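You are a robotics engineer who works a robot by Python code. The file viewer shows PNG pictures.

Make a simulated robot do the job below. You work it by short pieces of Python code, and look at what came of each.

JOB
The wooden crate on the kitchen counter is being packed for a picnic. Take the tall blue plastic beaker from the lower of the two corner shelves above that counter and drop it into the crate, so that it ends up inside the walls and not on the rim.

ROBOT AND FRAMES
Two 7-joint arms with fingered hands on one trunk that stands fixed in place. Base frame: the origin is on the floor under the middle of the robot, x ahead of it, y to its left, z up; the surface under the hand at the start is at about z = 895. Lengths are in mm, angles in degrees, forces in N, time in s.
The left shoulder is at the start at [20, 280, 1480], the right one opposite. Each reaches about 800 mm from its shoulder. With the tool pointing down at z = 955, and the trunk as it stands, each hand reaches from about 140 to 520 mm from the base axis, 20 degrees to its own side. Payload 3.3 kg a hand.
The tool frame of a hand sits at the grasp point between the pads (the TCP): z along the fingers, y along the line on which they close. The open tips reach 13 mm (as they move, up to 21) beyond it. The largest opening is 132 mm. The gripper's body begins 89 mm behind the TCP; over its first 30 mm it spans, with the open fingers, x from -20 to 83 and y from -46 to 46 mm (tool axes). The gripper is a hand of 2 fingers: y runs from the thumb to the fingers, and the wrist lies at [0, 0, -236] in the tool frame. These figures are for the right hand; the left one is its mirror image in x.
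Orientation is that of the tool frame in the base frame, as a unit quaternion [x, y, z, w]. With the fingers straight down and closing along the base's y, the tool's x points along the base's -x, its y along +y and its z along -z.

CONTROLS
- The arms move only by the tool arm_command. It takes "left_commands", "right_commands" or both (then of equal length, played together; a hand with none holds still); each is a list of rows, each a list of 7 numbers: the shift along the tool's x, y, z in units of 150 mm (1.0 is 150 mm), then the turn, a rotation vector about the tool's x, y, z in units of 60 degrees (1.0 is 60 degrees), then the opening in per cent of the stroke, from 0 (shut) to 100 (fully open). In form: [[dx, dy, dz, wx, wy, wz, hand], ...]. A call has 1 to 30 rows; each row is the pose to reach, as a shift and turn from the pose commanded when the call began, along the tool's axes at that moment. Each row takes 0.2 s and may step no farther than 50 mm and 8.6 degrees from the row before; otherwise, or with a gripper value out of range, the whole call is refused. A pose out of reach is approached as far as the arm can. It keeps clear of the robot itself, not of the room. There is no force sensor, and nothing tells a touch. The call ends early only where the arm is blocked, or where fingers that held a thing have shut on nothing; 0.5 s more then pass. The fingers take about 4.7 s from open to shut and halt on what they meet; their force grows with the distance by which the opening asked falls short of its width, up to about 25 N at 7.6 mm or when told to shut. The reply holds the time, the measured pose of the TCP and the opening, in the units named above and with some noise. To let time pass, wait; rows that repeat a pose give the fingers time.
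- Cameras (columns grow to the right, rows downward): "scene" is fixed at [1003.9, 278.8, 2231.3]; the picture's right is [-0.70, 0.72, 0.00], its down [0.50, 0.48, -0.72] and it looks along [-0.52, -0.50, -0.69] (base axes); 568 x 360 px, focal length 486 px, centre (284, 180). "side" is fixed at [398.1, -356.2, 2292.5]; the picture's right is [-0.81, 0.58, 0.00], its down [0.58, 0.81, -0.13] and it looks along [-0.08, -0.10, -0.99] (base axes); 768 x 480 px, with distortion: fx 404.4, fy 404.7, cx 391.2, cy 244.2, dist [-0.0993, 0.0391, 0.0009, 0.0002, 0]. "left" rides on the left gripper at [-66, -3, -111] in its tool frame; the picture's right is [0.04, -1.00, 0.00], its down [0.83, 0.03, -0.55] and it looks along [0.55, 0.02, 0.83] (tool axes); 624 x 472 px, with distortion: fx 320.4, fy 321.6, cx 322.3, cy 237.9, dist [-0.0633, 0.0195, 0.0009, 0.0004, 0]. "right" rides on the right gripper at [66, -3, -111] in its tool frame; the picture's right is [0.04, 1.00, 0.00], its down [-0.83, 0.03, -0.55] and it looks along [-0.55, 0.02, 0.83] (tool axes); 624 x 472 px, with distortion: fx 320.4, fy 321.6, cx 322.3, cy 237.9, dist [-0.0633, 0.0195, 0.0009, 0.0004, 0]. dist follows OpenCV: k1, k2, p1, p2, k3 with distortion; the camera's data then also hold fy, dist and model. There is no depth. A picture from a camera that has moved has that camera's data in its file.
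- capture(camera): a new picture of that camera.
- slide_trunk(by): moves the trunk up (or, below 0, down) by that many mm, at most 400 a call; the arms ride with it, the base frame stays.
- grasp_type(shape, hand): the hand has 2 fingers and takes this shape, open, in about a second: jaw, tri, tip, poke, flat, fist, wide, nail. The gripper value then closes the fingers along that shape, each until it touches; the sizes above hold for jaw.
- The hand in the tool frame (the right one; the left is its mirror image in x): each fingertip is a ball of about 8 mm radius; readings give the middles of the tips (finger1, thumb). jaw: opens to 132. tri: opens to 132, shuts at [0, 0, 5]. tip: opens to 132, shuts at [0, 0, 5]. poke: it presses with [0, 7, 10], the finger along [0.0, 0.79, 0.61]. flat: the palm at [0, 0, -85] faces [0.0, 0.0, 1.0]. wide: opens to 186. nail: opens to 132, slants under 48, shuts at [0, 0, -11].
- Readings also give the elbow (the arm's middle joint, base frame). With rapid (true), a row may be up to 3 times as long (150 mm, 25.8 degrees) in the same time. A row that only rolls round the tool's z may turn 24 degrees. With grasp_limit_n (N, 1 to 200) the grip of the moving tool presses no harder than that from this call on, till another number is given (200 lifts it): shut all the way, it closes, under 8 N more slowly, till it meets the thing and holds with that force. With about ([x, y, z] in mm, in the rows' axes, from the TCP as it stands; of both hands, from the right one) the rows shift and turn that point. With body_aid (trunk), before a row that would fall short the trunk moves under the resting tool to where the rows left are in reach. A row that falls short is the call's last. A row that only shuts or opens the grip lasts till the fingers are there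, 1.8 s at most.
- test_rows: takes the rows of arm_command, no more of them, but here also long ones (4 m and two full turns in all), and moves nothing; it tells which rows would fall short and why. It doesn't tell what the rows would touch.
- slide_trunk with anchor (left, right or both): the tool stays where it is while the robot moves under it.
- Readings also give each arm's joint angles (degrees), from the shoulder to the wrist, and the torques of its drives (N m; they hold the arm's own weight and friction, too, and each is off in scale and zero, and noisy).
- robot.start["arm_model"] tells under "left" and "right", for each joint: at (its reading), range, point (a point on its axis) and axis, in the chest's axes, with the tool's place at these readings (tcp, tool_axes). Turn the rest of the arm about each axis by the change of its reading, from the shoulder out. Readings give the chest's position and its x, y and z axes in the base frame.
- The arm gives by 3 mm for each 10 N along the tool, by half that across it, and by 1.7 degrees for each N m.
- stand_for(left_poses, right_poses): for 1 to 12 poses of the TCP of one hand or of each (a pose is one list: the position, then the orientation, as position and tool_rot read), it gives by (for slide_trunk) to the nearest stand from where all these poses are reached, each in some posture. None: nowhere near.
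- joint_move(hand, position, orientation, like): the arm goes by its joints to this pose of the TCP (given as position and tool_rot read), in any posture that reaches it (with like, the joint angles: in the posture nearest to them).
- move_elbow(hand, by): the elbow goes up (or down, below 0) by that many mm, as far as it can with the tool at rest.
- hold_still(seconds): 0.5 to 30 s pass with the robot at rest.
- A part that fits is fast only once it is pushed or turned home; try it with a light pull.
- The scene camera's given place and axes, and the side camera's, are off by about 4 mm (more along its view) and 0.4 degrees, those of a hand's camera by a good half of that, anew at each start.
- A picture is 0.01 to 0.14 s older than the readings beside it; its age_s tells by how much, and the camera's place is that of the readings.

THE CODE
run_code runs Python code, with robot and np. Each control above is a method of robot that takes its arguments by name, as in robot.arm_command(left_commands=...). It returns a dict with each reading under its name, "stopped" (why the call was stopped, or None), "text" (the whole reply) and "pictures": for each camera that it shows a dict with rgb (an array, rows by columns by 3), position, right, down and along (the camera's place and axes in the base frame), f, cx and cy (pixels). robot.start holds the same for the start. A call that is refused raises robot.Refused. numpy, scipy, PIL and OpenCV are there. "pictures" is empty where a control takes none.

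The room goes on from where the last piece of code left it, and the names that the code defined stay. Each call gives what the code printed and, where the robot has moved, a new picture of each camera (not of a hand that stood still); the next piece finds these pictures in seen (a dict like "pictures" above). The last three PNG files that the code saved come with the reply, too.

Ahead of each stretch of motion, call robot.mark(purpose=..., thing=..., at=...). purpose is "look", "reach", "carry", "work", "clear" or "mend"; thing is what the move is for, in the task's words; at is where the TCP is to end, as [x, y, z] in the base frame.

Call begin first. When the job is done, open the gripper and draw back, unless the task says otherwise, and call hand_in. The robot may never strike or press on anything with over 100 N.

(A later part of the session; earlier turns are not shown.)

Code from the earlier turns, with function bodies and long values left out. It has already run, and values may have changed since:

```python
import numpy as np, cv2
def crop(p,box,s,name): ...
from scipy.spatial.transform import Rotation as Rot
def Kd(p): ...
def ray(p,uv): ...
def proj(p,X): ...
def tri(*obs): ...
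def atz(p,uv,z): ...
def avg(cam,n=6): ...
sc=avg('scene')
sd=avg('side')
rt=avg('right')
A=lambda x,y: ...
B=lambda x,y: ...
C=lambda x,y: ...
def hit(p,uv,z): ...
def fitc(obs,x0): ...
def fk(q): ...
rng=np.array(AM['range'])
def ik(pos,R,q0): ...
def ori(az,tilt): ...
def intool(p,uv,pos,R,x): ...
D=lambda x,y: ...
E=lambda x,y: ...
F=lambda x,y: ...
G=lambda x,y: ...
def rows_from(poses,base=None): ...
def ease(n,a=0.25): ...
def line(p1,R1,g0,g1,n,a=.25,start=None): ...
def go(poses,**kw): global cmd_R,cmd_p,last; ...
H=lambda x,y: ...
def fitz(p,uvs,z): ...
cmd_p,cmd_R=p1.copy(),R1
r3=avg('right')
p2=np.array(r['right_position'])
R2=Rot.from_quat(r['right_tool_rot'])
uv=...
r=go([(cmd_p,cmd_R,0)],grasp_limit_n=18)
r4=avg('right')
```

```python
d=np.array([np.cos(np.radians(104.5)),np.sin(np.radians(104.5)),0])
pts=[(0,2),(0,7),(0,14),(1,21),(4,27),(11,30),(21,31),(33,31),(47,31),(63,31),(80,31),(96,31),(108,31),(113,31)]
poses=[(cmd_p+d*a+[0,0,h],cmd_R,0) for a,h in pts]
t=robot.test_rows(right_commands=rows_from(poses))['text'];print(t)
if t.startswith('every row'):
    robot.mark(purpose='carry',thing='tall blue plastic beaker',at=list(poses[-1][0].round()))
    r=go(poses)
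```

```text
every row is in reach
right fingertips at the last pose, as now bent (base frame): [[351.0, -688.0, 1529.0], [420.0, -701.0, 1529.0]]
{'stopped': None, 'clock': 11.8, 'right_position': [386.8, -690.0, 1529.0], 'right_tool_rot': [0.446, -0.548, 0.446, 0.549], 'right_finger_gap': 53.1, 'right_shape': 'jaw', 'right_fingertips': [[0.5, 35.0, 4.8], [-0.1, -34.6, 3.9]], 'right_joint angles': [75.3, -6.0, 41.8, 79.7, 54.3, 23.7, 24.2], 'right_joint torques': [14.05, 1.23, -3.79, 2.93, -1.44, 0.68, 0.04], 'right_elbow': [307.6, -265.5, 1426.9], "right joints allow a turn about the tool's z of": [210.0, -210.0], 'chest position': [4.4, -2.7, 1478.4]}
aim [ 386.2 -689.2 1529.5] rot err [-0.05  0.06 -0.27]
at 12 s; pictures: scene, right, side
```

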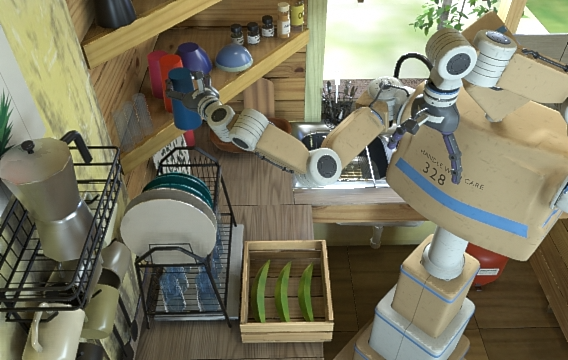

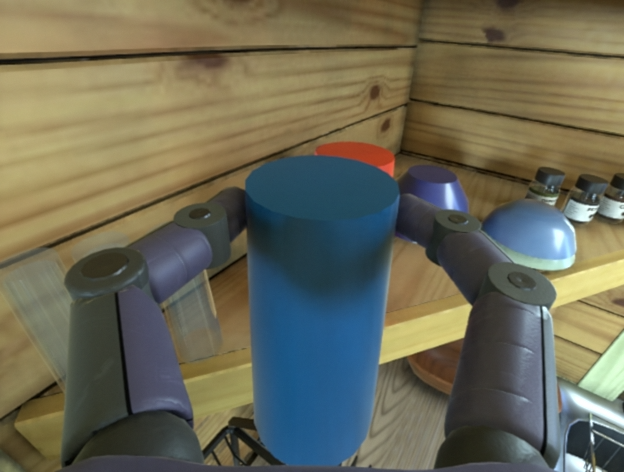

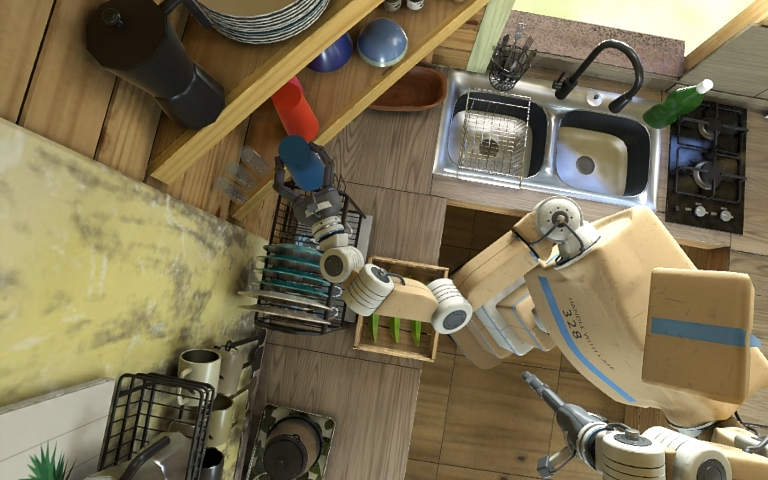

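```python
cs=np.array([atz(sd,E(*u),1003) for u in [(240,148),(798,232),(695,888),(128,795)]]);print(cs)
cc=cs.mean(0);U=(cs[2]+cs[3]-cs[0]-cs[1]);U/=np.linalg.norm(U);V=np.cross([0,0,1],U);print(cc,U,np.degrees(np.arctan2(U[1],U[0])))
uvc=lambda X:np.array([(X-cc)@U,(X-cc)@V]).round()
for n,L in dict(b1R=[(392,240),(350,380),(322,510),(303,640),(290,750)],b2L=[(520,285),(430,380),(390,470),(378,570),(392,680),(425,760)],b2R=[(533,285),(497,400),(468,520),(452,640),(442,755)],b3L=[(670,315),(600,370),(550,470),(530,570),(537,680),(568,775)],b3R=[(680,320),(640,440),(612,560),(597,680),(588,775)]).items():
    print(n,[tuple(uvc(atz(sd,E(*u),930))) for u in L])
azc=np.degrees(np.arctan2(U[1],U[0]))+180
Rd=ori(azc,90)
hov=cc-62*U+18*V;hov[2]=1180
n=26;ss=ease(n)
poses=[]
for s in ss:
    p=cmd_p+(hov-cmd_p)*s;p[2]=cmd_p[2]+(hov[2]-cmd_p[2])*s**1.5
    p[:2]=cmd_p[:2]+(hov-cmd_p)[:2]*(1-(1-min(s,1))**1.25)
    poses.append((p,ori(258.5+(azc-258.5)*s,90*s),0))
q=np.array(r['right_joint angles'])
for p,R,g in poses[::3]+poses[-1:]:
    q,e=ik(p,R,q);pts=fk(q)[2];end=p+R.apply([-145,0,5]);print(p.round(),uvc(p),'end',uvc(end),end[2].round(),q.round(),round(e,1),'elbow',pts[3].round(),'wrist',uvc(pts[5]),pts[5][2].round())
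low=hov.copy();low[2]=980
print(robot.test_rows(right_commands=rows_from(poses+line(low,Rd,0,0,4,start=(hov,Rd))))['text'])
```

```text
[[ 380.4 -504.3 1003. ]
 [ 195.6 -324.3 1003. ]
 [ 407.2 -115.2 1003. ]
 [ 589.3 -296.2 1003. ]]
[ 393.125 -310.    1003.   ] [0.70988682 0.70431577 0.        ] 44.77429259360061
b1R [(np.float64(-121.0), np.float64(-54.0)), (np.float64(-51.0), np.float64(-63.0)), (np.float64(12.0), np.float64(-66.0)), (np.float64(74.0), np.float64(-64.0)), (np.float64(125.0), np.float64(-62.0))]
b2L [(np.float64(-110.0), np.float64(10.0)), (np.float64(-58.0), np.float64(-25.0)), (np.float64(-12.0), np.float64(-37.0)), (np.float64(35.0), np.float64(-35.0)), (np.float64(85.0), np.float64(-20.0)), (np.float64(119.0), np.float64(2.0))]
b2R [(np.float64(-111.0), np.float64(16.0)), (np.float64(-54.0), np.float64(8.0)), (np.float64(5.0), np.float64(4.0)), (np.float64(62.0), np.float64(5.0)), (np.float64(116.0), np.float64(10.0))]
b3L [(np.float64(-108.0), np.float64(83.0)), (np.float64(-76.0), np.float64(54.0)), (np.float64(-25.0), np.float64(38.0)), (np.float64(23.0), np.float64(37.0)), (np.float64(74.0), np.float64(48.0)), (np.float64(115.0), np.float64(70.0))]
b3R [(np.float64(-106.0), np.float64(89.0)), (np.float64(-46.0), np.float64(79.0)), (np.float64(12.0), np.float64(74.0)), (np.float64(69.0), np.float64(76.0)), (np.float64(113.0), np.float64(79.0))]
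[ 386. -687. 1529.] [-271. -263.] end [-274. -265.] 1384.0 [75. -6. 42. 80. 55. 24. 24.] 0.0 elbow [ 312. -269. 1425.] wrist [ -74. -132.] 1531.0
[ 382. -662. 1524.] [-256. -242.] end [-248. -237.] 1379.0 [ 80. -10.  43.  79.  60.  28.  23.] 0.0 elbow [ 313. -251. 1445.] wrist [ -55. -119.] 1547.0
[ 375. -608. 1500.] [-223. -198.] end [-189. -181.] 1360.0 [ 88. -16.  48.  77.  71.  37.  28.] 0.0 elbow [ 310. -222. 1487.] wrist [-22. -95.] 1570.0
[ 366. -546. 1458.] [-185. -148.] end [-120. -121.] 1332.0 [ 97. -21.  60.  74.  83.  45.  41.] 0.0 elbow [ 301. -203. 1527.] wrist [  2. -72.] 1581.0
[ 357. -487. 1406.] [-150. -101.] end [-56. -72.] 1300.0 [108. -23.  82.  75.  84.  52.  53.] 8.7 elbow [ 288. -195. 1569.] wrist [ 11. -63.] 1575.0
[ 350. -433. 1345.] [-118.  -57.] end [  1. -32.] 1265.0 [113. -23.  95.  81.  84.  49.  61.] 20.2 elbow [ 283. -195. 1583.] wrist [  5. -57.] 1551.0
[ 343. -385. 1276.] [-89. -18.] end [47. -2.] 1228.0 [135. -23. 139. 109.  36.  42.  41.] 0.0 elbow [ 235. -186. 1656.] wrist [-19. -10.] 1501.0
[ 338. -352. 1213.] [-69.   9.] end [75. 14.] 1193.0 [131. -19. 143. 118.  37.  23.  44.] 0.0 elbow [ 250. -202. 1645.] wrist [-45.  10.] 1448.0
[ 336. -341. 1182.] [-62.  18.] end [83. 18.] 1176.0 [128. -17. 145. 121.  38.  13.  43.] 0.0 elbow [ 263. -215. 1633.] wrist [-61.  18.] 1418.0
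[ 336. -341. 1180.] [-62.  18.] end [83. 18.] 1175.0 [127. -16. 145. 121.  38.  13.  43.] 0.0 elbow [ 264. -217. 1632.] wrist [-62.  18.] 1416.0
right hand would fall short: row 11, 12, 13, 14, 15, 16, 17, 18, 19, 20, 21, 22, 23, 24, 25, 26, 27, 28, 29, 30 (row 11: the arm would meet the robot's body; short by 28.0 mm and 5.0 degrees; another posture of the arm reaches the last pose; with body_aid the robot looks for a place from which the rows are in reach)
right fingertips at the last pose, as now bent (base frame): [[314.0, -317.0, 974.0], [363.0, -367.0, 975.0]]
at 12 s; pictures: scene, side
```

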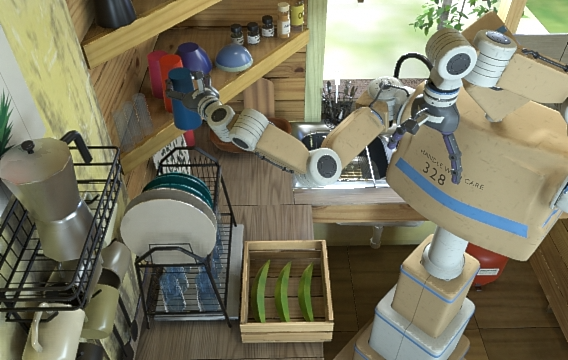

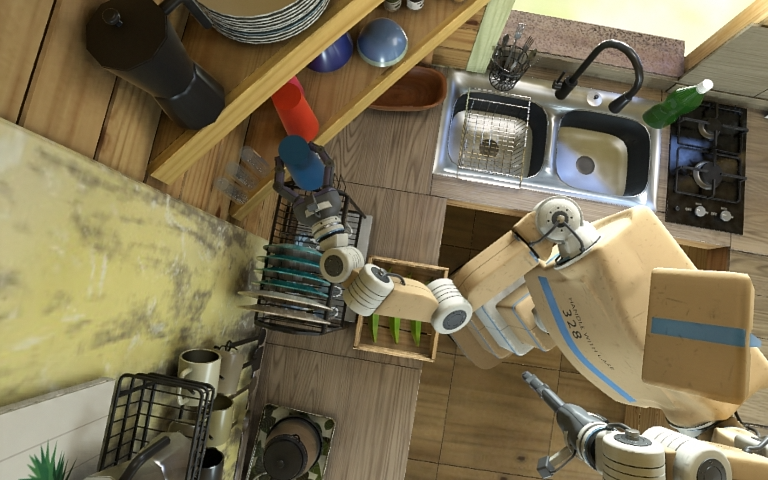

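```python
qn=np.array(r['right_joint angles'])
rs_=np.random.default_rng(0)
for name,tg in (('hov',hov),('low',low)):
    sols=[]
    for i in range(40):
        q,e=ik(tg,Rd,rs_.uniform(rng[:,0],rng[:,1]))
        if e<.5: sols.append(q)
    sols.sort(key=lambda q:q[2])
    print(name)
    for q in sols[::2]: print(q.round(),fk(q)[2][3].round())
```

```text
hov
[ 128.   41. -147.  120.  -51.   11.   24.] [ 220. -461. 1602.]
[ 100.   54. -102.  117.  -84.    4.   18.] [ 217. -501. 1506.]
[ 100.   54. -102.  117.  -84.    4.   18.] [ 217. -501. 1506.]
[-46. 147.  21. 121. -39.  13.  26.] [ 224. -433. 1630.]
[-47. 147.  21. 121. -39.  13.  26.] [ 224. -433. 1630.]
[-51. 141.  31. 120. -49.  11.  24.] [ 220. -456. 1608.]
[-53. 138.  36. 120. -54.  10.  23.] [ 219. -466. 1595.]
[121. -23. 133. 120.  51.  11.  45.] [ 271. -188. 1603.]
[128. -16. 145. 121.  38.  13.  43.] [ 264. -217. 1632.]
[129. -15. 147. 121.  35.  13.  42.] [ 262. -223. 1637.]
low
[  90.   34. -147.   96.  -33.   -5.   15.] [ 275. -431. 1454.]
[  77.   43. -120.   94.  -51.  -12.    4.] [ 243. -465. 1412.]
[  74.   45. -115.   93.  -54.  -13.    2.] [ 237. -469. 1404.]
[ 58.  47. -88.  91. -68. -21.  -6.] [ 211. -477. 1362.]
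[ 54.  47. -81.  90. -71. -24.  -8.] [ 204. -476. 1352.]
[ 38.  43. -53.  86. -84. -35. -15.] [ 179. -463. 1307.]
[ 38.  43. -53.  86. -84. -35. -15.] [ 179. -463. 1307.]
[  14.   17.  -26.   86.   84. -111.  165.] [ 118. -355. 1210.]
[  11.   14.  -20.   89.   74. -108.  171.] [ 107. -345. 1204.]
[  15.   -9.   40.   90.  -71. -108. -103.] [ 121. -255. 1203.]
[ 79. -23. 124.  94.  52. -12.  66.] [ 294. -190. 1411.]
[ 79. -23. 124.  94.  52. -12.  66.] [ 294. -190. 1411.]
[ 79. -23. 124.  94.  52. -12.  66.] [ 294. -190. 1411.]
[ 90. -12. 147.  96.  33.  -5.  54.] [ 312. -235. 1454.]
at 12 s; pictures: none, as the robot has not moved
```

```python
qh,e=ik(hov,Rd,np.array([125,-19,142,120,44,12,44.]))
for s in np.linspace(0,1,11):
    p,R,pts=fk(qn+(qh-qn)*s);end=p+R.apply([-145,0,5]);print(p.round(),uvc(p),R.apply([0,0,1]).round(2),'y',R.apply([0,1,0]).round(2),'end',uvc(end),end[2].round(),pts[3].round(),pts[5].round())
jp=[]
e0=cmd_p-fk(qn)[0]
for s in ease(24):
    p,R,_=fk(qn+(qh-qn)*s);jp.append((p+e0*(1-s),R,0))
print(robot.test_rows(right_commands=rows_from(jp+line(low,Rd,0,0,6,start=(hov,Rd))))['text'])
```

```text
[ 385. -690. 1531.] [-274. -264.] [-0.2  -0.98  0.  ] y [-0.98  0.2  -0.  ] end [-278. -267.] 1386.0 [ 312. -271. 1424.] [ 433. -459. 1530.]
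[ 357. -705. 1491.] [-304. -255.] [-0.23 -0.96 -0.18] y [-0.96  0.26 -0.12] end [-277. -260.] 1348.0 [ 315. -268. 1446.] [ 412. -479. 1532.]
[ 337. -708. 1444.] [-320. -243.] [-0.24 -0.91 -0.35] y [-0.92  0.32 -0.21] end [-265. -249.] 1310.0 [ 316. -264. 1467.] [ 394. -493. 1526.]
[ 326. -697. 1394.] [-321. -227.] [-0.22 -0.83 -0.51] y [-0.87  0.4  -0.28] end [-241. -235.] 1273.0 [ 316. -259. 1488.] [ 378. -500. 1514.]
[ 321. -674. 1344.] [-307. -207.] [-0.19 -0.74 -0.65] y [-0.82  0.48 -0.31] end [-207. -216.] 1240.0 [ 314. -253. 1508.] [ 366. -499. 1497.]
[ 323. -638. 1298.] [-281. -183.] [-0.15 -0.63 -0.76] y [-0.77  0.56 -0.31] end [-164. -192.] 1212.0 [ 310. -247. 1529.] [ 358. -489. 1478.]
[ 328. -591. 1257.] [-244. -154.] [-0.11 -0.51 -0.86] y [-0.73  0.62 -0.28] end [-116. -163.] 1190.0 [ 305. -240. 1548.] [ 353. -472. 1460.]
[ 335. -536. 1225.] [-200. -120.] [-0.06 -0.38 -0.92] y [-0.7   0.67 -0.23] end [ -64. -128.] 1176.0 [ 298. -232. 1568.] [ 350. -447. 1443.]
[ 341. -474. 1201.] [-153.  -79.] [-0.03 -0.24 -0.97] y [-0.69  0.71 -0.16] end [-11. -86.] 1169.0 [ 289. -224. 1586.] [ 347. -416. 1430.]
[ 342. -408. 1186.] [-105.  -33.] [-0.01 -0.12 -0.99] y [-0.69  0.72 -0.08] end [ 39. -37.] 1169.0 [ 279. -214. 1604.] [ 343. -380. 1421.]
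[ 336. -341. 1180.] [-62.  18.] [-0.  0. -1.] y [-0.7   0.71  0.  ] end [83. 18.] 1175.0 [ 267. -205. 1622.] [ 336. -341. 1416.]
every row is in reach
right fingertips at the last pose, as now bent (base frame): [[314.0, -317.0, 974.0], [363.0, -367.0, 975.0]]
at 12 s; pictures: scene, side
```

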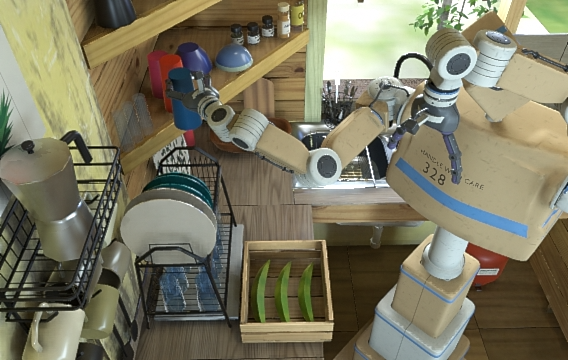

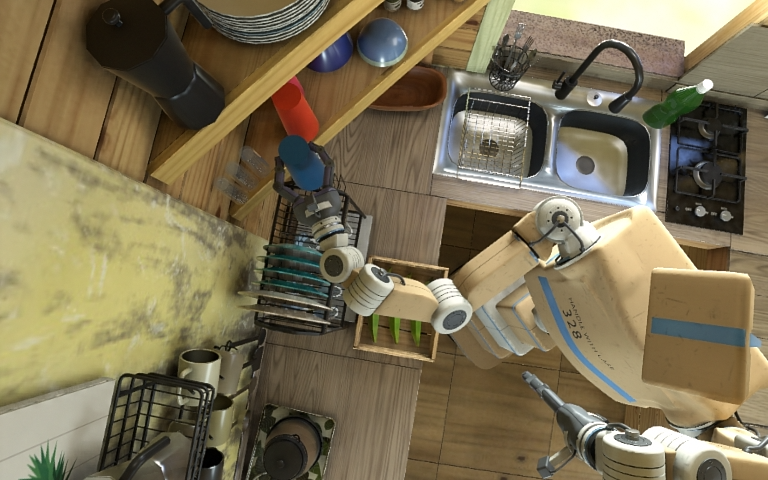

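```python
def boxd(X,lo,hi):
    Y=np.array([(X-cc)@U,(X-cc)@V,X[2]]);return np.linalg.norm(np.maximum(0,np.maximum(np.array(lo)-Y,Y-np.array(hi))))
def rackd(X): return min(boxd(X,[-370,-400,890],[-150,-190,1290]),boxd(X,[-150,-420,890],[110,-185,1420]),boxd(X,[-300,-400,890],[110,-140,1100]))
def clr(p,R):
    a=min(rackd(p+R.apply([-t,0,5]))-40 for t in np.linspace(-15,145,9))
    b=min(rackd(p-[0,0,t])-40 for t in np.linspace(-15,145,9))
    c=min(rackd(p+R.apply([0,0,-t]))-70 for t in np.linspace(40,240,6))
    return round(a),round(b),round(c)
w0=cmd_p-cmd_R.apply([0,0,236]);w3=hov+[0,0,236]
def mk(w1,w2,n=26,k=1.3):
    out=[]
    for s in ease(n):
        s=min(s,1)
        w=(1-s)**3*w0+3*s*(1-s)**2*np.array(w1)+3*s*s*(1-s)*np.array(w2)+s**3*w3
        a=1-(1-s)**k
        R=ori(258.5+(azc-258.5)*a,90*a);out.append((w+R.apply([0,0,236]),R,0))
    return out
for w1,w2 in [((380,-465,1570),(335,-440,1500)),((380,-490,1590),(325,-460,1510))]:
    ps=mk(w1,w2,25)
    print([(tuple(p.round().astype(int).tolist()),clr(p,R)) for p,R,g in ps[::3]])
    print(robot.test_rows(right_commands=rows_from(ps+line(low,Rd,0,0,5,start=(hov,Rd))))['text'])
```

```text
[((385, -689, 1528), (53, 53, 40)), ((364, -685, 1504), (30, 29, 36)), ((327, -661, 1448), (-15, -27, 22)), ((299, -612, 1382), (23, 2, 18)), ((291, -548, 1320), (56, 47, 36)), ((298, -477, 1266), (96, 51, 67)), ((317, -405, 1220), (123, 86, 101)), ((333, -356, 1190), (132, 110, 125)), ((336, -341, 1180), (135, 118, 128))]
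every row is in reach
right fingertips at the last pose, as now bent (base frame): [[314.0, -317.0, 974.0], [363.0, -367.0, 975.0]]
[((385, -689, 1528), (53, 53, 40)), ((364, -690, 1508), (33, 33, 40)), ((326, -673, 1456), (-9, -19, 32)), ((297, -628, 1393), (16, -8, 24)), ((287, -564, 1331), (51, 44, 33)), ((294, -491, 1274), (89, 47, 62)), ((314, -414, 1224), (123, 82, 98)), ((332, -358, 1191), (132, 109, 124)), ((336, -341, 1180), (135, 118, 128))]
every row is in reach
right fingertips at the last pose, as now bent (base frame): [[314.0, -317.0, 974.0], [363.0, -367.0, 975.0]]
at 12 s; pictures: scene, side
```

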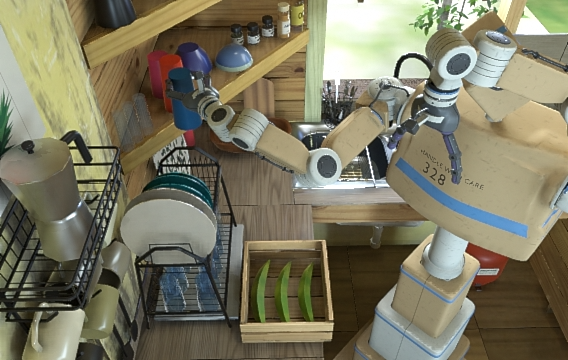

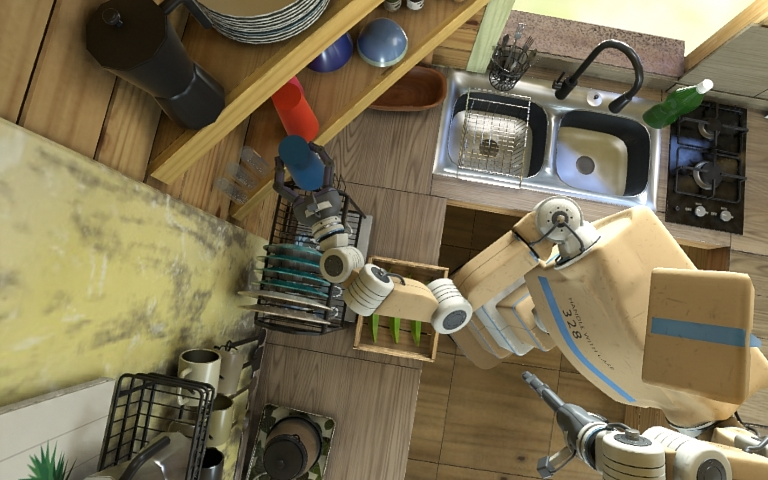

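```python
for w1,w2,k in [((390,-465,1660),(335,-445,1600),1.3),((395,-455,1650),(340,-425,1580),1.2)]:
    ps=mk(w1,w2,25,k)
    print([(tuple(p.round().astype(int).tolist()),clr(p,R)) for p,R,g in ps[::2]])
    print(robot.test_rows(right_commands=rows_from(ps+line(low,Rd,0,0,5,start=(hov,Rd))))['text'])
```

```text
[((385, -689, 1529), (54, 54, 41)), ((375, -688, 1525), (50, 50, 48)), ((355, -681, 1515), (42, 40, 55)), ((331, -662, 1493), (28, 18, 59)), ((311, -631, 1463), (30, -5, 51)), ((299, -593, 1429), (42, 16, 43)), ((294, -550, 1391), (62, 50, 41)), ((297, -503, 1350), (83, 81, 53)), ((305, -455, 1306), (105, 76, 75)), ((318, -407, 1258), (128, 85, 99)), ((329, -369, 1216), (139, 103, 118)), ((335, -347, 1189), (136, 114, 129)), ((336, -341, 1180), (135, 118, 128))]
every row is in reach
right fingertips at the last pose, as now bent (base frame): [[314.0, -317.0, 974.0], [363.0, -367.0, 975.0]]
[((385, -689, 1529), (54, 54, 41)), ((376, -687, 1526), (51, 51, 47)), ((358, -679, 1515), (42, 40, 53)), ((334, -659, 1493), (27, 18, 55)), ((314, -628, 1462), (27, -7, 46)), ((301, -590, 1426), (42, 16, 38)), ((295, -547, 1386), (64, 51, 39)), ((296, -501, 1343), (86, 83, 56)), ((303, -453, 1299), (108, 75, 78)), ((316, -405, 1252), (131, 87, 103)), ((328, -368, 1213), (138, 105, 120)), ((335, -347, 1188), (136, 115, 130)), ((336, -341, 1180), (135, 118, 128))]
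every row is in reach
right fingertips at the last pose, as now bent (base frame): [[314.0, -317.0, 974.0], [363.0, -367.0, 975.0]]
at 12 s; pictures: scene, side
```

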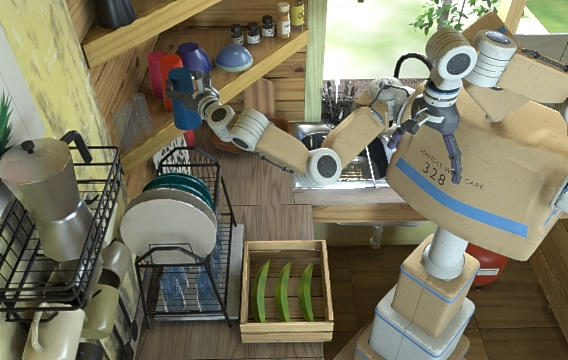

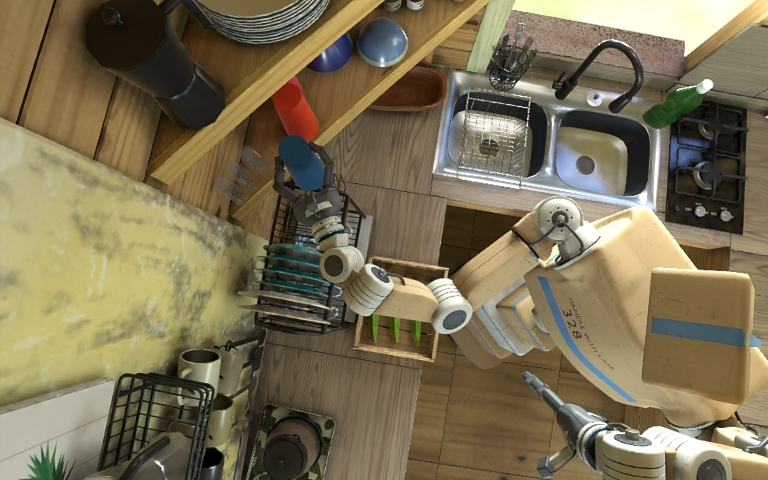

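```python
ps=mk((390,-465,1670),(335,-445,1600),26,1.3)
t=robot.test_rows(right_commands=rows_from(ps))['text'];print(t)
if t.startswith('every row'):
    robot.mark(purpose='carry',thing='tall blue plastic beaker',at=list(low.round()))
    r=go(ps)
```

```text
every row is in reach
right fingertips at the last pose, as now bent (base frame): [[314.0, -317.0, 1174.0], [363.0, -367.0, 1175.0]]
{'stopped': None, 'clock': 19.4, 'right_position': [337.8, -341.6, 1179.4], 'right_tool_rot': [-0.379, 0.925, 0.001, 0.0], 'right_finger_gap': 53.2, 'right_shape': 'jaw', 'right_fingertips': [[0.5, 35.0, 4.8], [-0.7, -34.6, 4.1]], 'right_joint angles': [128.6, -14.0, 147.5, 120.1, 34.3, 13.4, 42.3], 'right_joint torques': [10.56, 0.42, -2.21, -2.27, -0.03, -0.14, 0.01], 'right_elbow': [256.3, -225.2, 1637.3], "right joints allow a turn about the tool's z of": [130.0, -50.0], 'chest position': [3.7, -2.2, 1479.1]}
aim [ 336.4 -340.9 1180. ] rot err [ 0.11  0.04 -0.21]
at 19 s; pictures: scene, right, side
```

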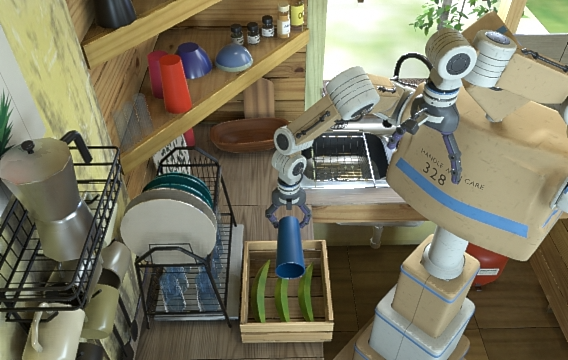

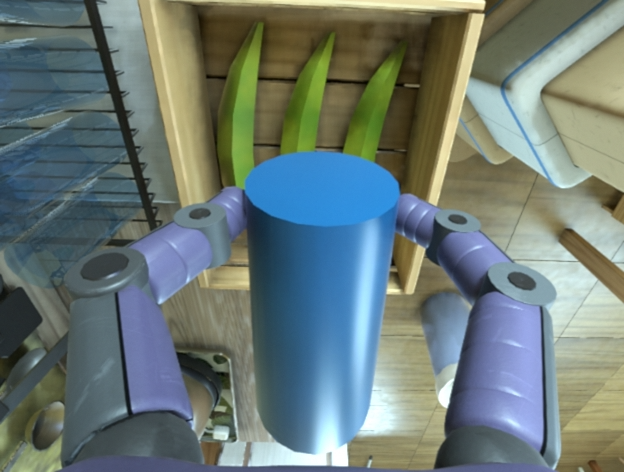

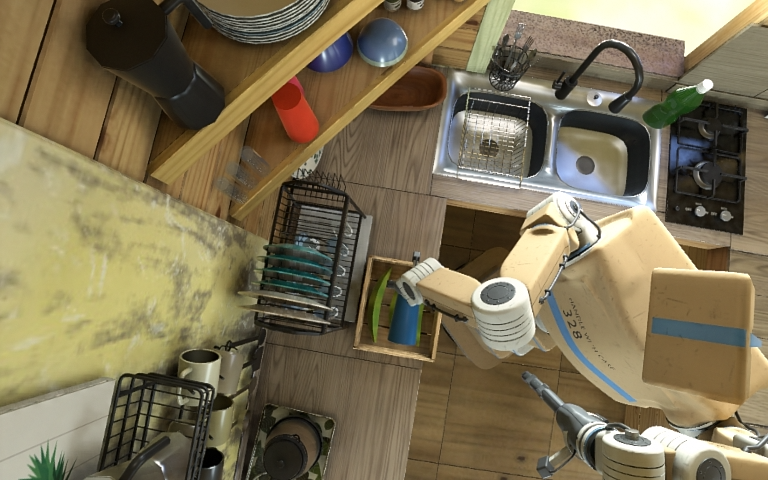

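```python
r5=avg('right');sd5=avg('side');sc5=avg('scene')
crop(r5,(130,0,500,310),4,'a.png');crop(rt,(290,0,500,205),6,'b.png');crop(sc5,(220,170,350,350),7,'c.png')
def show(n,*o):
    X,e=tri(*o);print(n,X,uvc(X),e)
show('b1a',(r5,(262,22)),(rt,G(664,147)));show('b2a',(r5,(333,32)),(rt,G(721,98)));show('b3a',(r5,(405,40)),(rt,G(783,52)))
show('c3',(r5,(414,293)),(rt,G(982,250)));show('c4',(r5,(199,287)),(rt,G(775,403)))
show('c3',(r5,(414,293)),(sc,F(798,718)));show('b2a',(r5,(333,32)),(sc,F(495,288)))
show('mouth',(sc5,(290.5,269)),(sd5,(402,343)))
```

```text
b1a [ 326.7 -431.   951.4] [-132.  -39.] [0.3, 0.3]
b2a [ 283.6 -380.2  950.2] [-127.   27.] [2.2, 2.2]
b3a [ 241.7 -330.   958.5] [-122.   92.] [3.1, 3.1]
c3 [ 399.2 -105.1  993.4] [149. 141.] [0.7, 0.7]
c4 [ 573.7 -298.4 1009.1] [ 136. -119.] [3.7, 3.7]
c3 [ 397.6 -114.  1001. ] [141. 136.] [2.4, 2.4]
b2a [ 287.7 -383.6  926.8] [-127.   22.] [3.8, 3.8]
mouth [ 447.2 -238.2 1179. ] [89. 13.] [0.3, 0.3]
at 19 s; pictures: a.png, b.png, c.png
```

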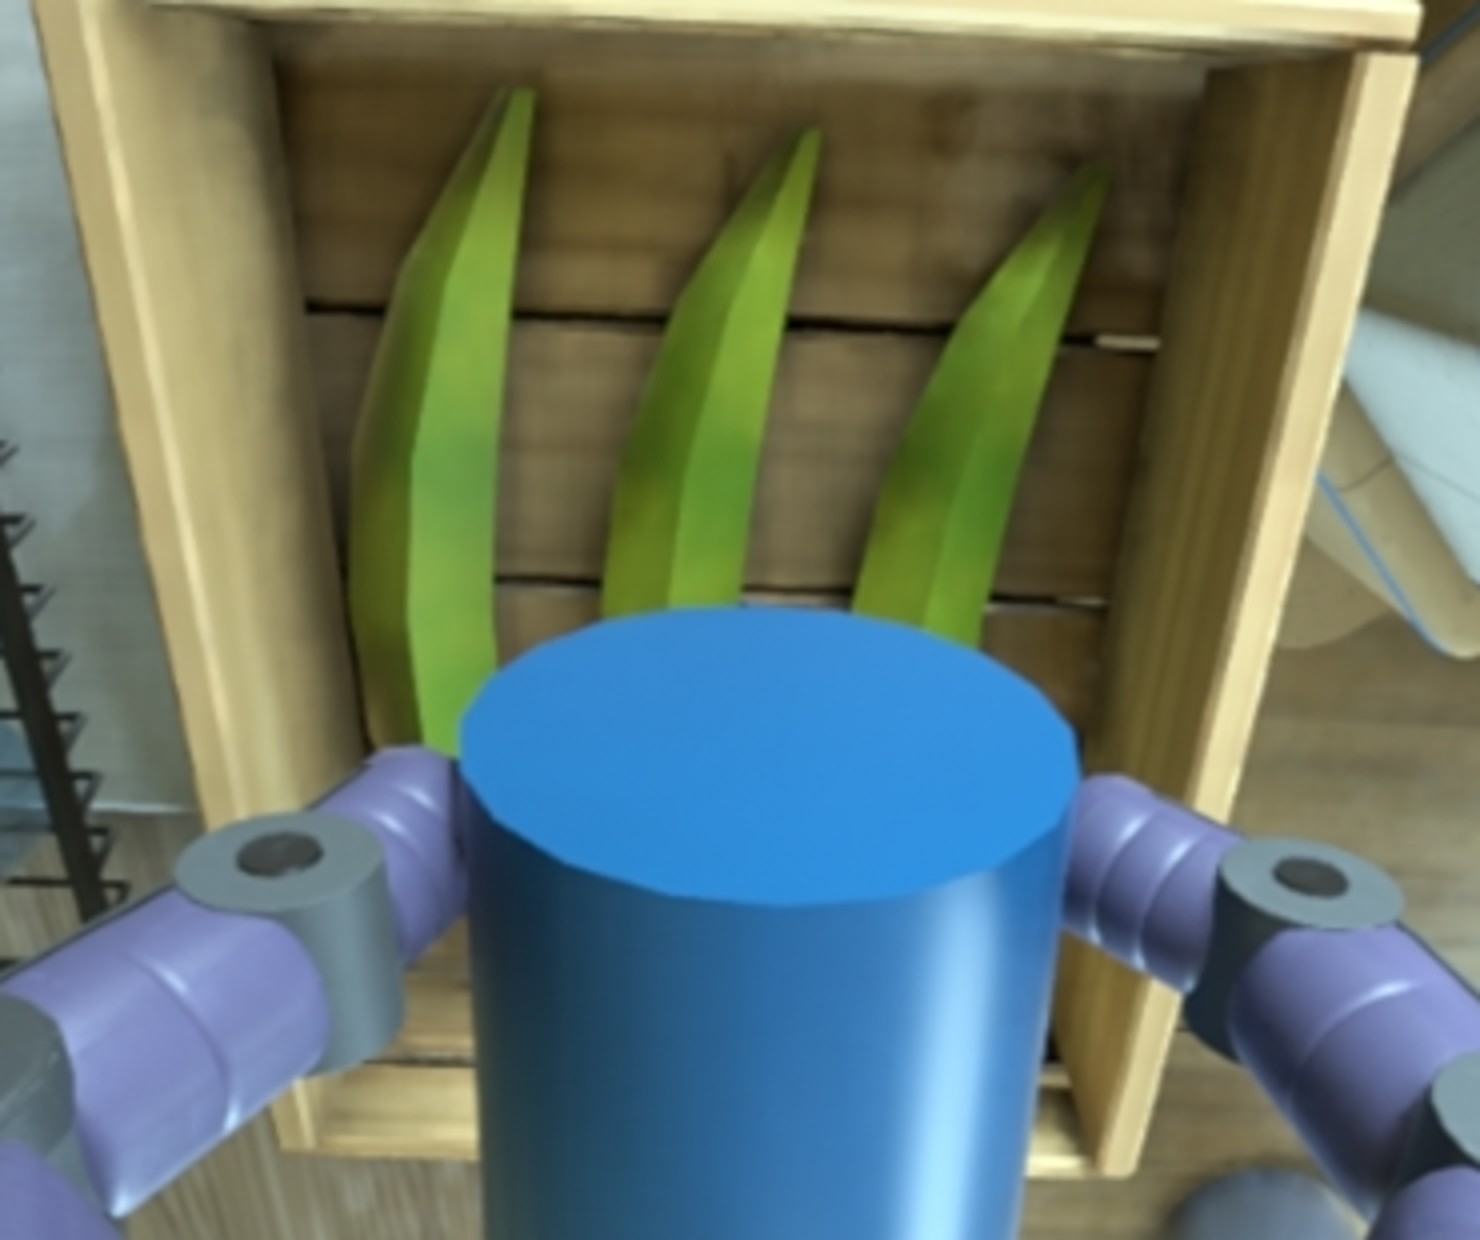

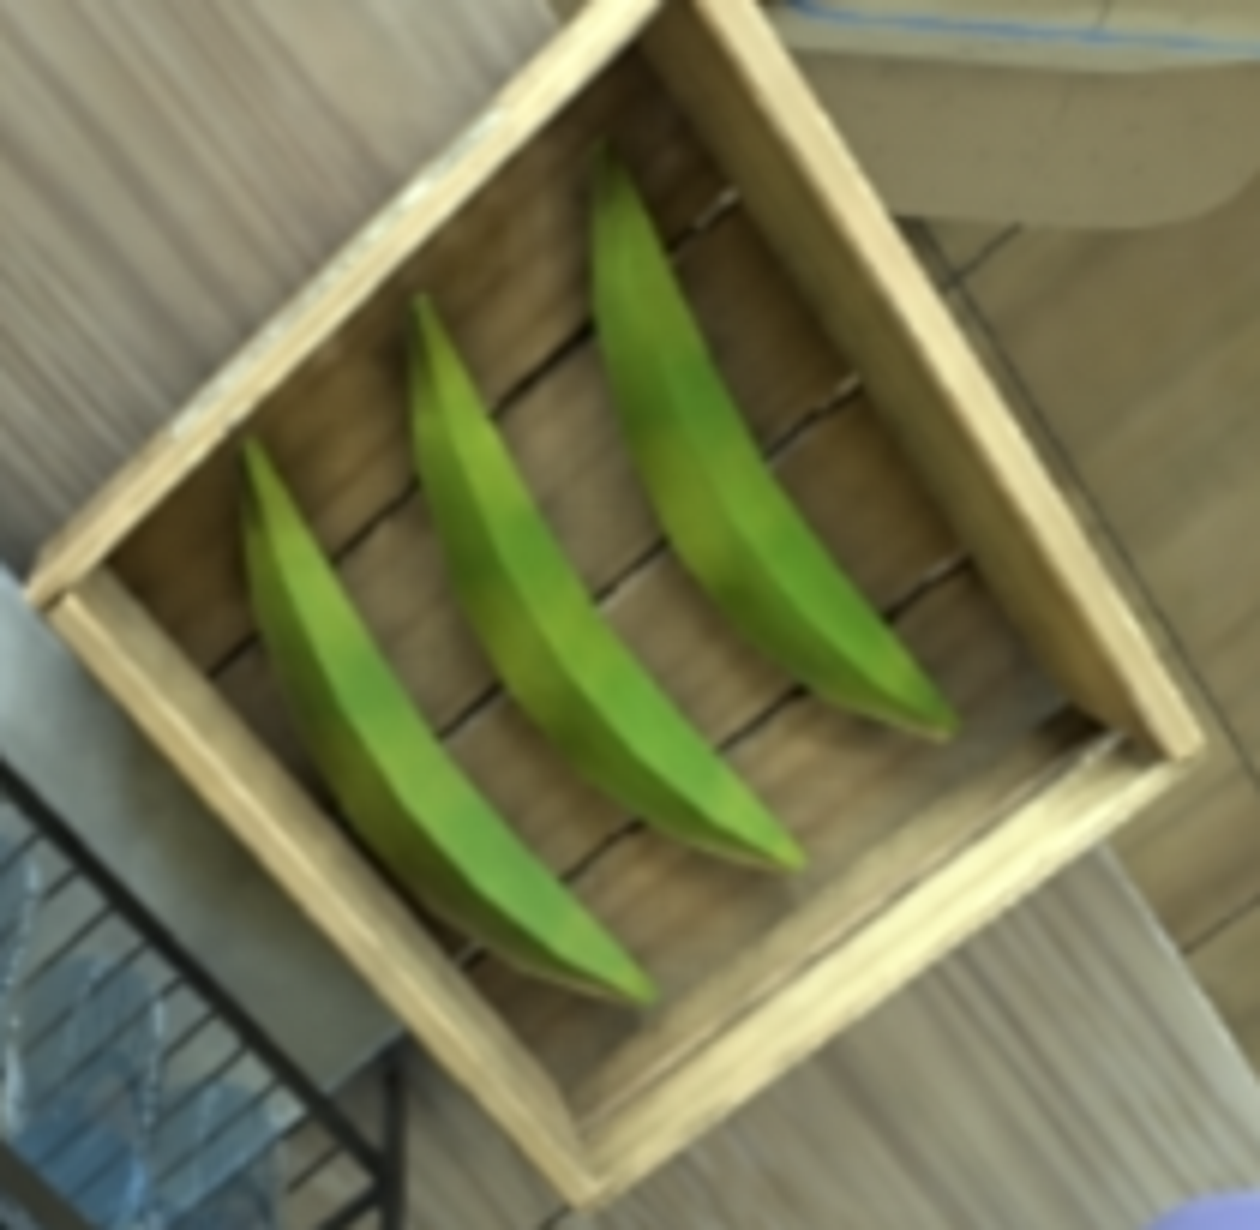

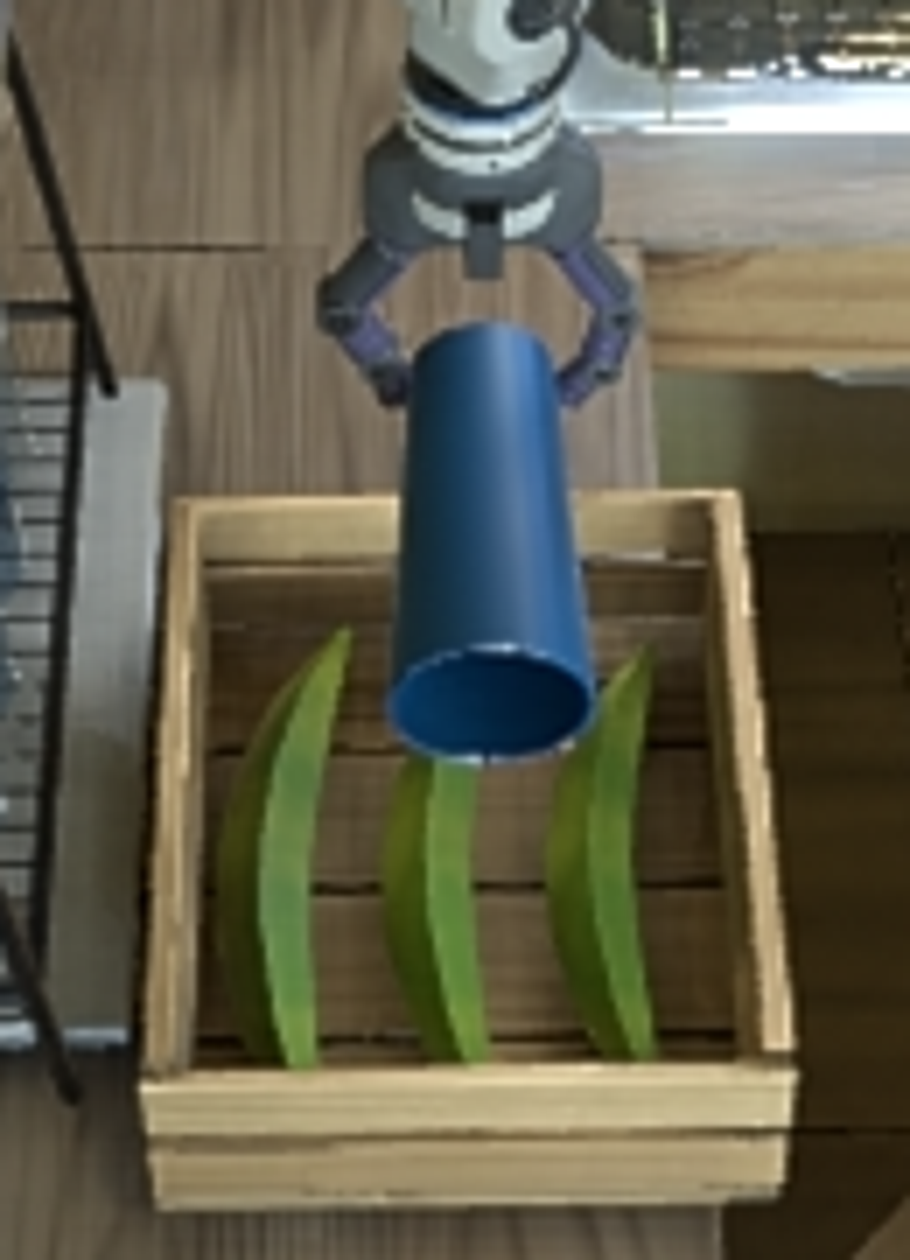

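```python
J=lambda x,y:(130+(x+.5)/4-.5,(y+.5)/4-.5)
for n,z,L in [('b2R',932,[(788,320),(755,480),(742,600)]),('b2ridge',948,[(715,330),(685,460),(672,600)]),('b3L',928,[(958,320),(890,470),(855,610)]),('b3ridge',948,[(1010,335),(962,470),(930,620)]),('wallR',1003,[(1355,55),(1095,1150)]),('wallL',1003,[(85,0),(312,1140)]),('wallN',1003,[(400,12),(1200,45)]),('wallF',1003,[(400,1130),(1060,1150)])]:
    print(n,[uvc(atz(r5,J(*u),z)).tolist() for u in L])
# ridge heights: where the two hand views agree
K_=lambda x,y:(290+(x+.5)/6-.5,(y+.5)/6-.5)
for z in (930,940,950,960):
    print(z,[uvc(atz(rt,K_(*u),z)).tolist() for u in [(490,540),(545,640)]],[uvc(atz(r5,J(*u),z)).tolist() for u in [(685,460),(672,600)]])
```

```text
b2R [[-84.0, 21.0], [-44.0, 14.0], [-10.0, 12.0]]
b2ridge [[-83.0, 3.0], [-52.0, -4.0], [-15.0, -7.0]]
b3L [[-85.0, 66.0], [-47.0, 51.0], [-7.0, 44.0]]
b3ridge [[-85.0, 76.0], [-52.0, 68.0], [-12.0, 64.0]]
wallR [[-144.0, 125.0], [130.0, 123.0]]
wallL [[-145.0, -113.0], [135.0, -113.0]]
wallN [[-144.0, -54.0], [-144.0, 95.0]]
wallF [[130.0, -86.0], [130.0, 112.0]]
930 [[-52.0, -0.0], [-12.0, -6.0]] [[-48.0, -5.0], [-9.0, -9.0]]
940 [[-54.0, -0.0], [-15.0, -6.0]] [[-50.0, -4.0], [-12.0, -8.0]]
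950 [[-56.0, -0.0], [-17.0, -6.0]] [[-52.0, -4.0], [-16.0, -7.0]]
960 [[-58.0, -0.0], [-20.0, -6.0]] [[-55.0, -3.0], [-19.0, -7.0]]
at 19 s; pictures: none, as the robot has not moved
```

```python
cmd_p=np.array(r['right_position']);cmd_R=Rot.from_quat(r['right_tool_rot'])
low=cc-66*U+30*V;low[2]=984
ps=line(low,Rd,0,0,12,a=.4)
t=robot.test_rows(right_commands=rows_from(ps))['text'];print(t)
if t.startswith('every row'):
    robot.mark(purpose='carry',thing='tall blue plastic beaker',at=list(low.round()))
    r=go(ps)
```

```text
every row is in reach
right fingertips at the last pose, as now bent (base frame): [[301.0, -312.0, 979.0], [350.0, -361.0, 980.0]]
{'stopped': 'stopped in row 12 (right hand): the held thing left the tool; the commanded pose is now the measured one', 'clock': 22.0, 'right_position': [326.0, -336.7, 984.8], 'right_tool_rot': [-0.379, 0.925, 0.001, 0.001], 'right_finger_gap': 21.9, 'right_shape': 'jaw', 'right_fingertips': [[-0.5, 2.4, -3.1], [0.5, -9.5, -1.8]], 'right_joint angles': [89.9, -15.2, 144.2, 99.3, 36.2, -7.8, 55.1], 'right_joint torques': [11.13, -0.53, -2.0, 0.79, 0.19, -0.11, 0.03], 'right_elbow': [304.7, -221.9, 1456.8], "right joints allow a turn about the tool's z of": [110.0, -40.0], 'chest position': [3.8, -2.8, 1477.7]}
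aim [ 325.1 -335.2  984. ] rot err [ 0.15 -0.06 -0.21]
at 22 s; pictures: scene, right, side
```

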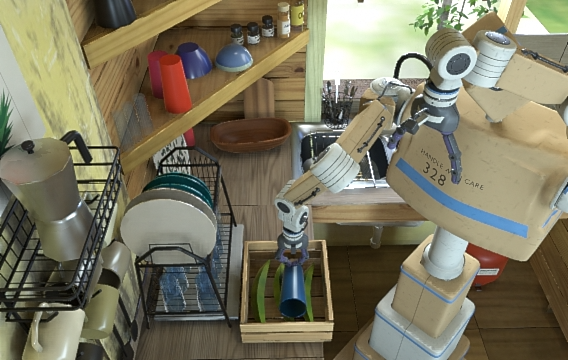

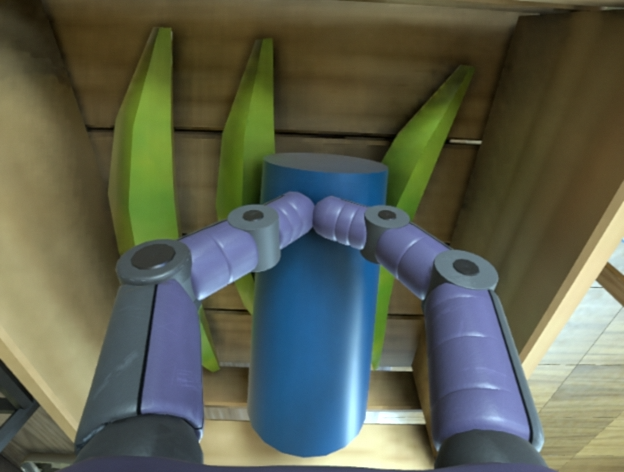

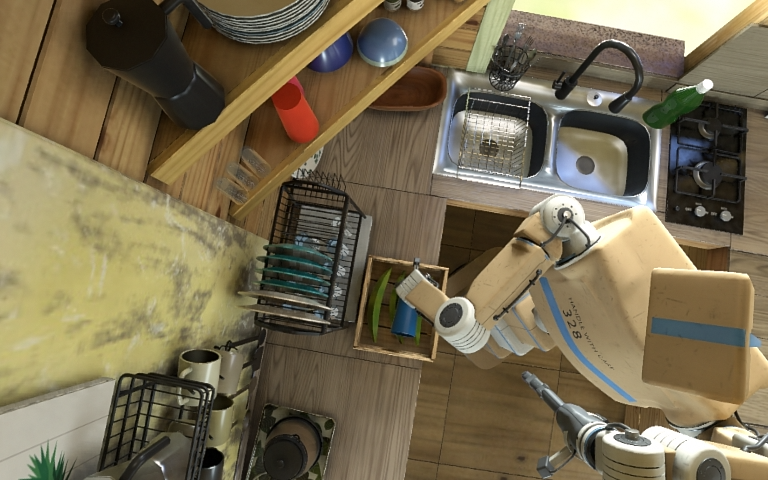

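```python
print(r['text'])
r6=avg('right');sd6=avg('side');sc6=avg('scene')
crop(sc6,(220,220,350,360),7,'a.png');crop(sd6,(335,235,470,380),7,'b.png');crop(r6,(0,0,624,472),2,'c.png')
```

```text
clock: 22.0
left_position: [283.7, -26.5, 1580.6]
left_tool_rot: [0.0, 1.0, 0.001, -0.001]
left_finger_gap: 131.8
left_shape: jaw
left_fingertips: [[-0.4, 74.0, 4.6], [0.1, -75.0, 5.2]]
left_joint angles: [165.7, -19.9, -133.6, 53.1, -12.6, 103.0, -52.8]
left_joint torques: [9.04, 7.17, -0.67, -5.1, -0.06, -0.02, -0.01]
left_elbow: [102.3, 161.0, 1730.3]
right_position: [326.0, -336.7, 984.8]
right_tool_rot: [-0.379, 0.925, 0.001, 0.001]
right_finger_gap: 21.9
right_shape: jaw
right_fingertips: [[-0.5, 2.4, -3.1], [0.5, -9.5, -1.8]]
right_joint angles: [89.9, -15.2, 144.2, 99.3, 36.2, -7.8, 55.1]
right_joint torques: [11.13, -0.53, -2.0, 0.79, 0.19, -0.11, 0.03]
right_elbow: [304.7, -221.9, 1456.8]
right joints allow a turn about the tool's z of: [110.0, -40.0]
trunk travel left (down, up): [-759.0, 2.0]
chest position: [3.8, -2.8, 1477.7]
chest axes: [[1.0, 0.0, -0.0026], [0.0, 1.0, 0.0014], [0.0026, -0.0014, 1.0]]
stopped in row 12 (right hand): the held thing left the tool; the commanded pose is now the measured one
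at 23 s; pictures: a.png, b.png, c.png
```

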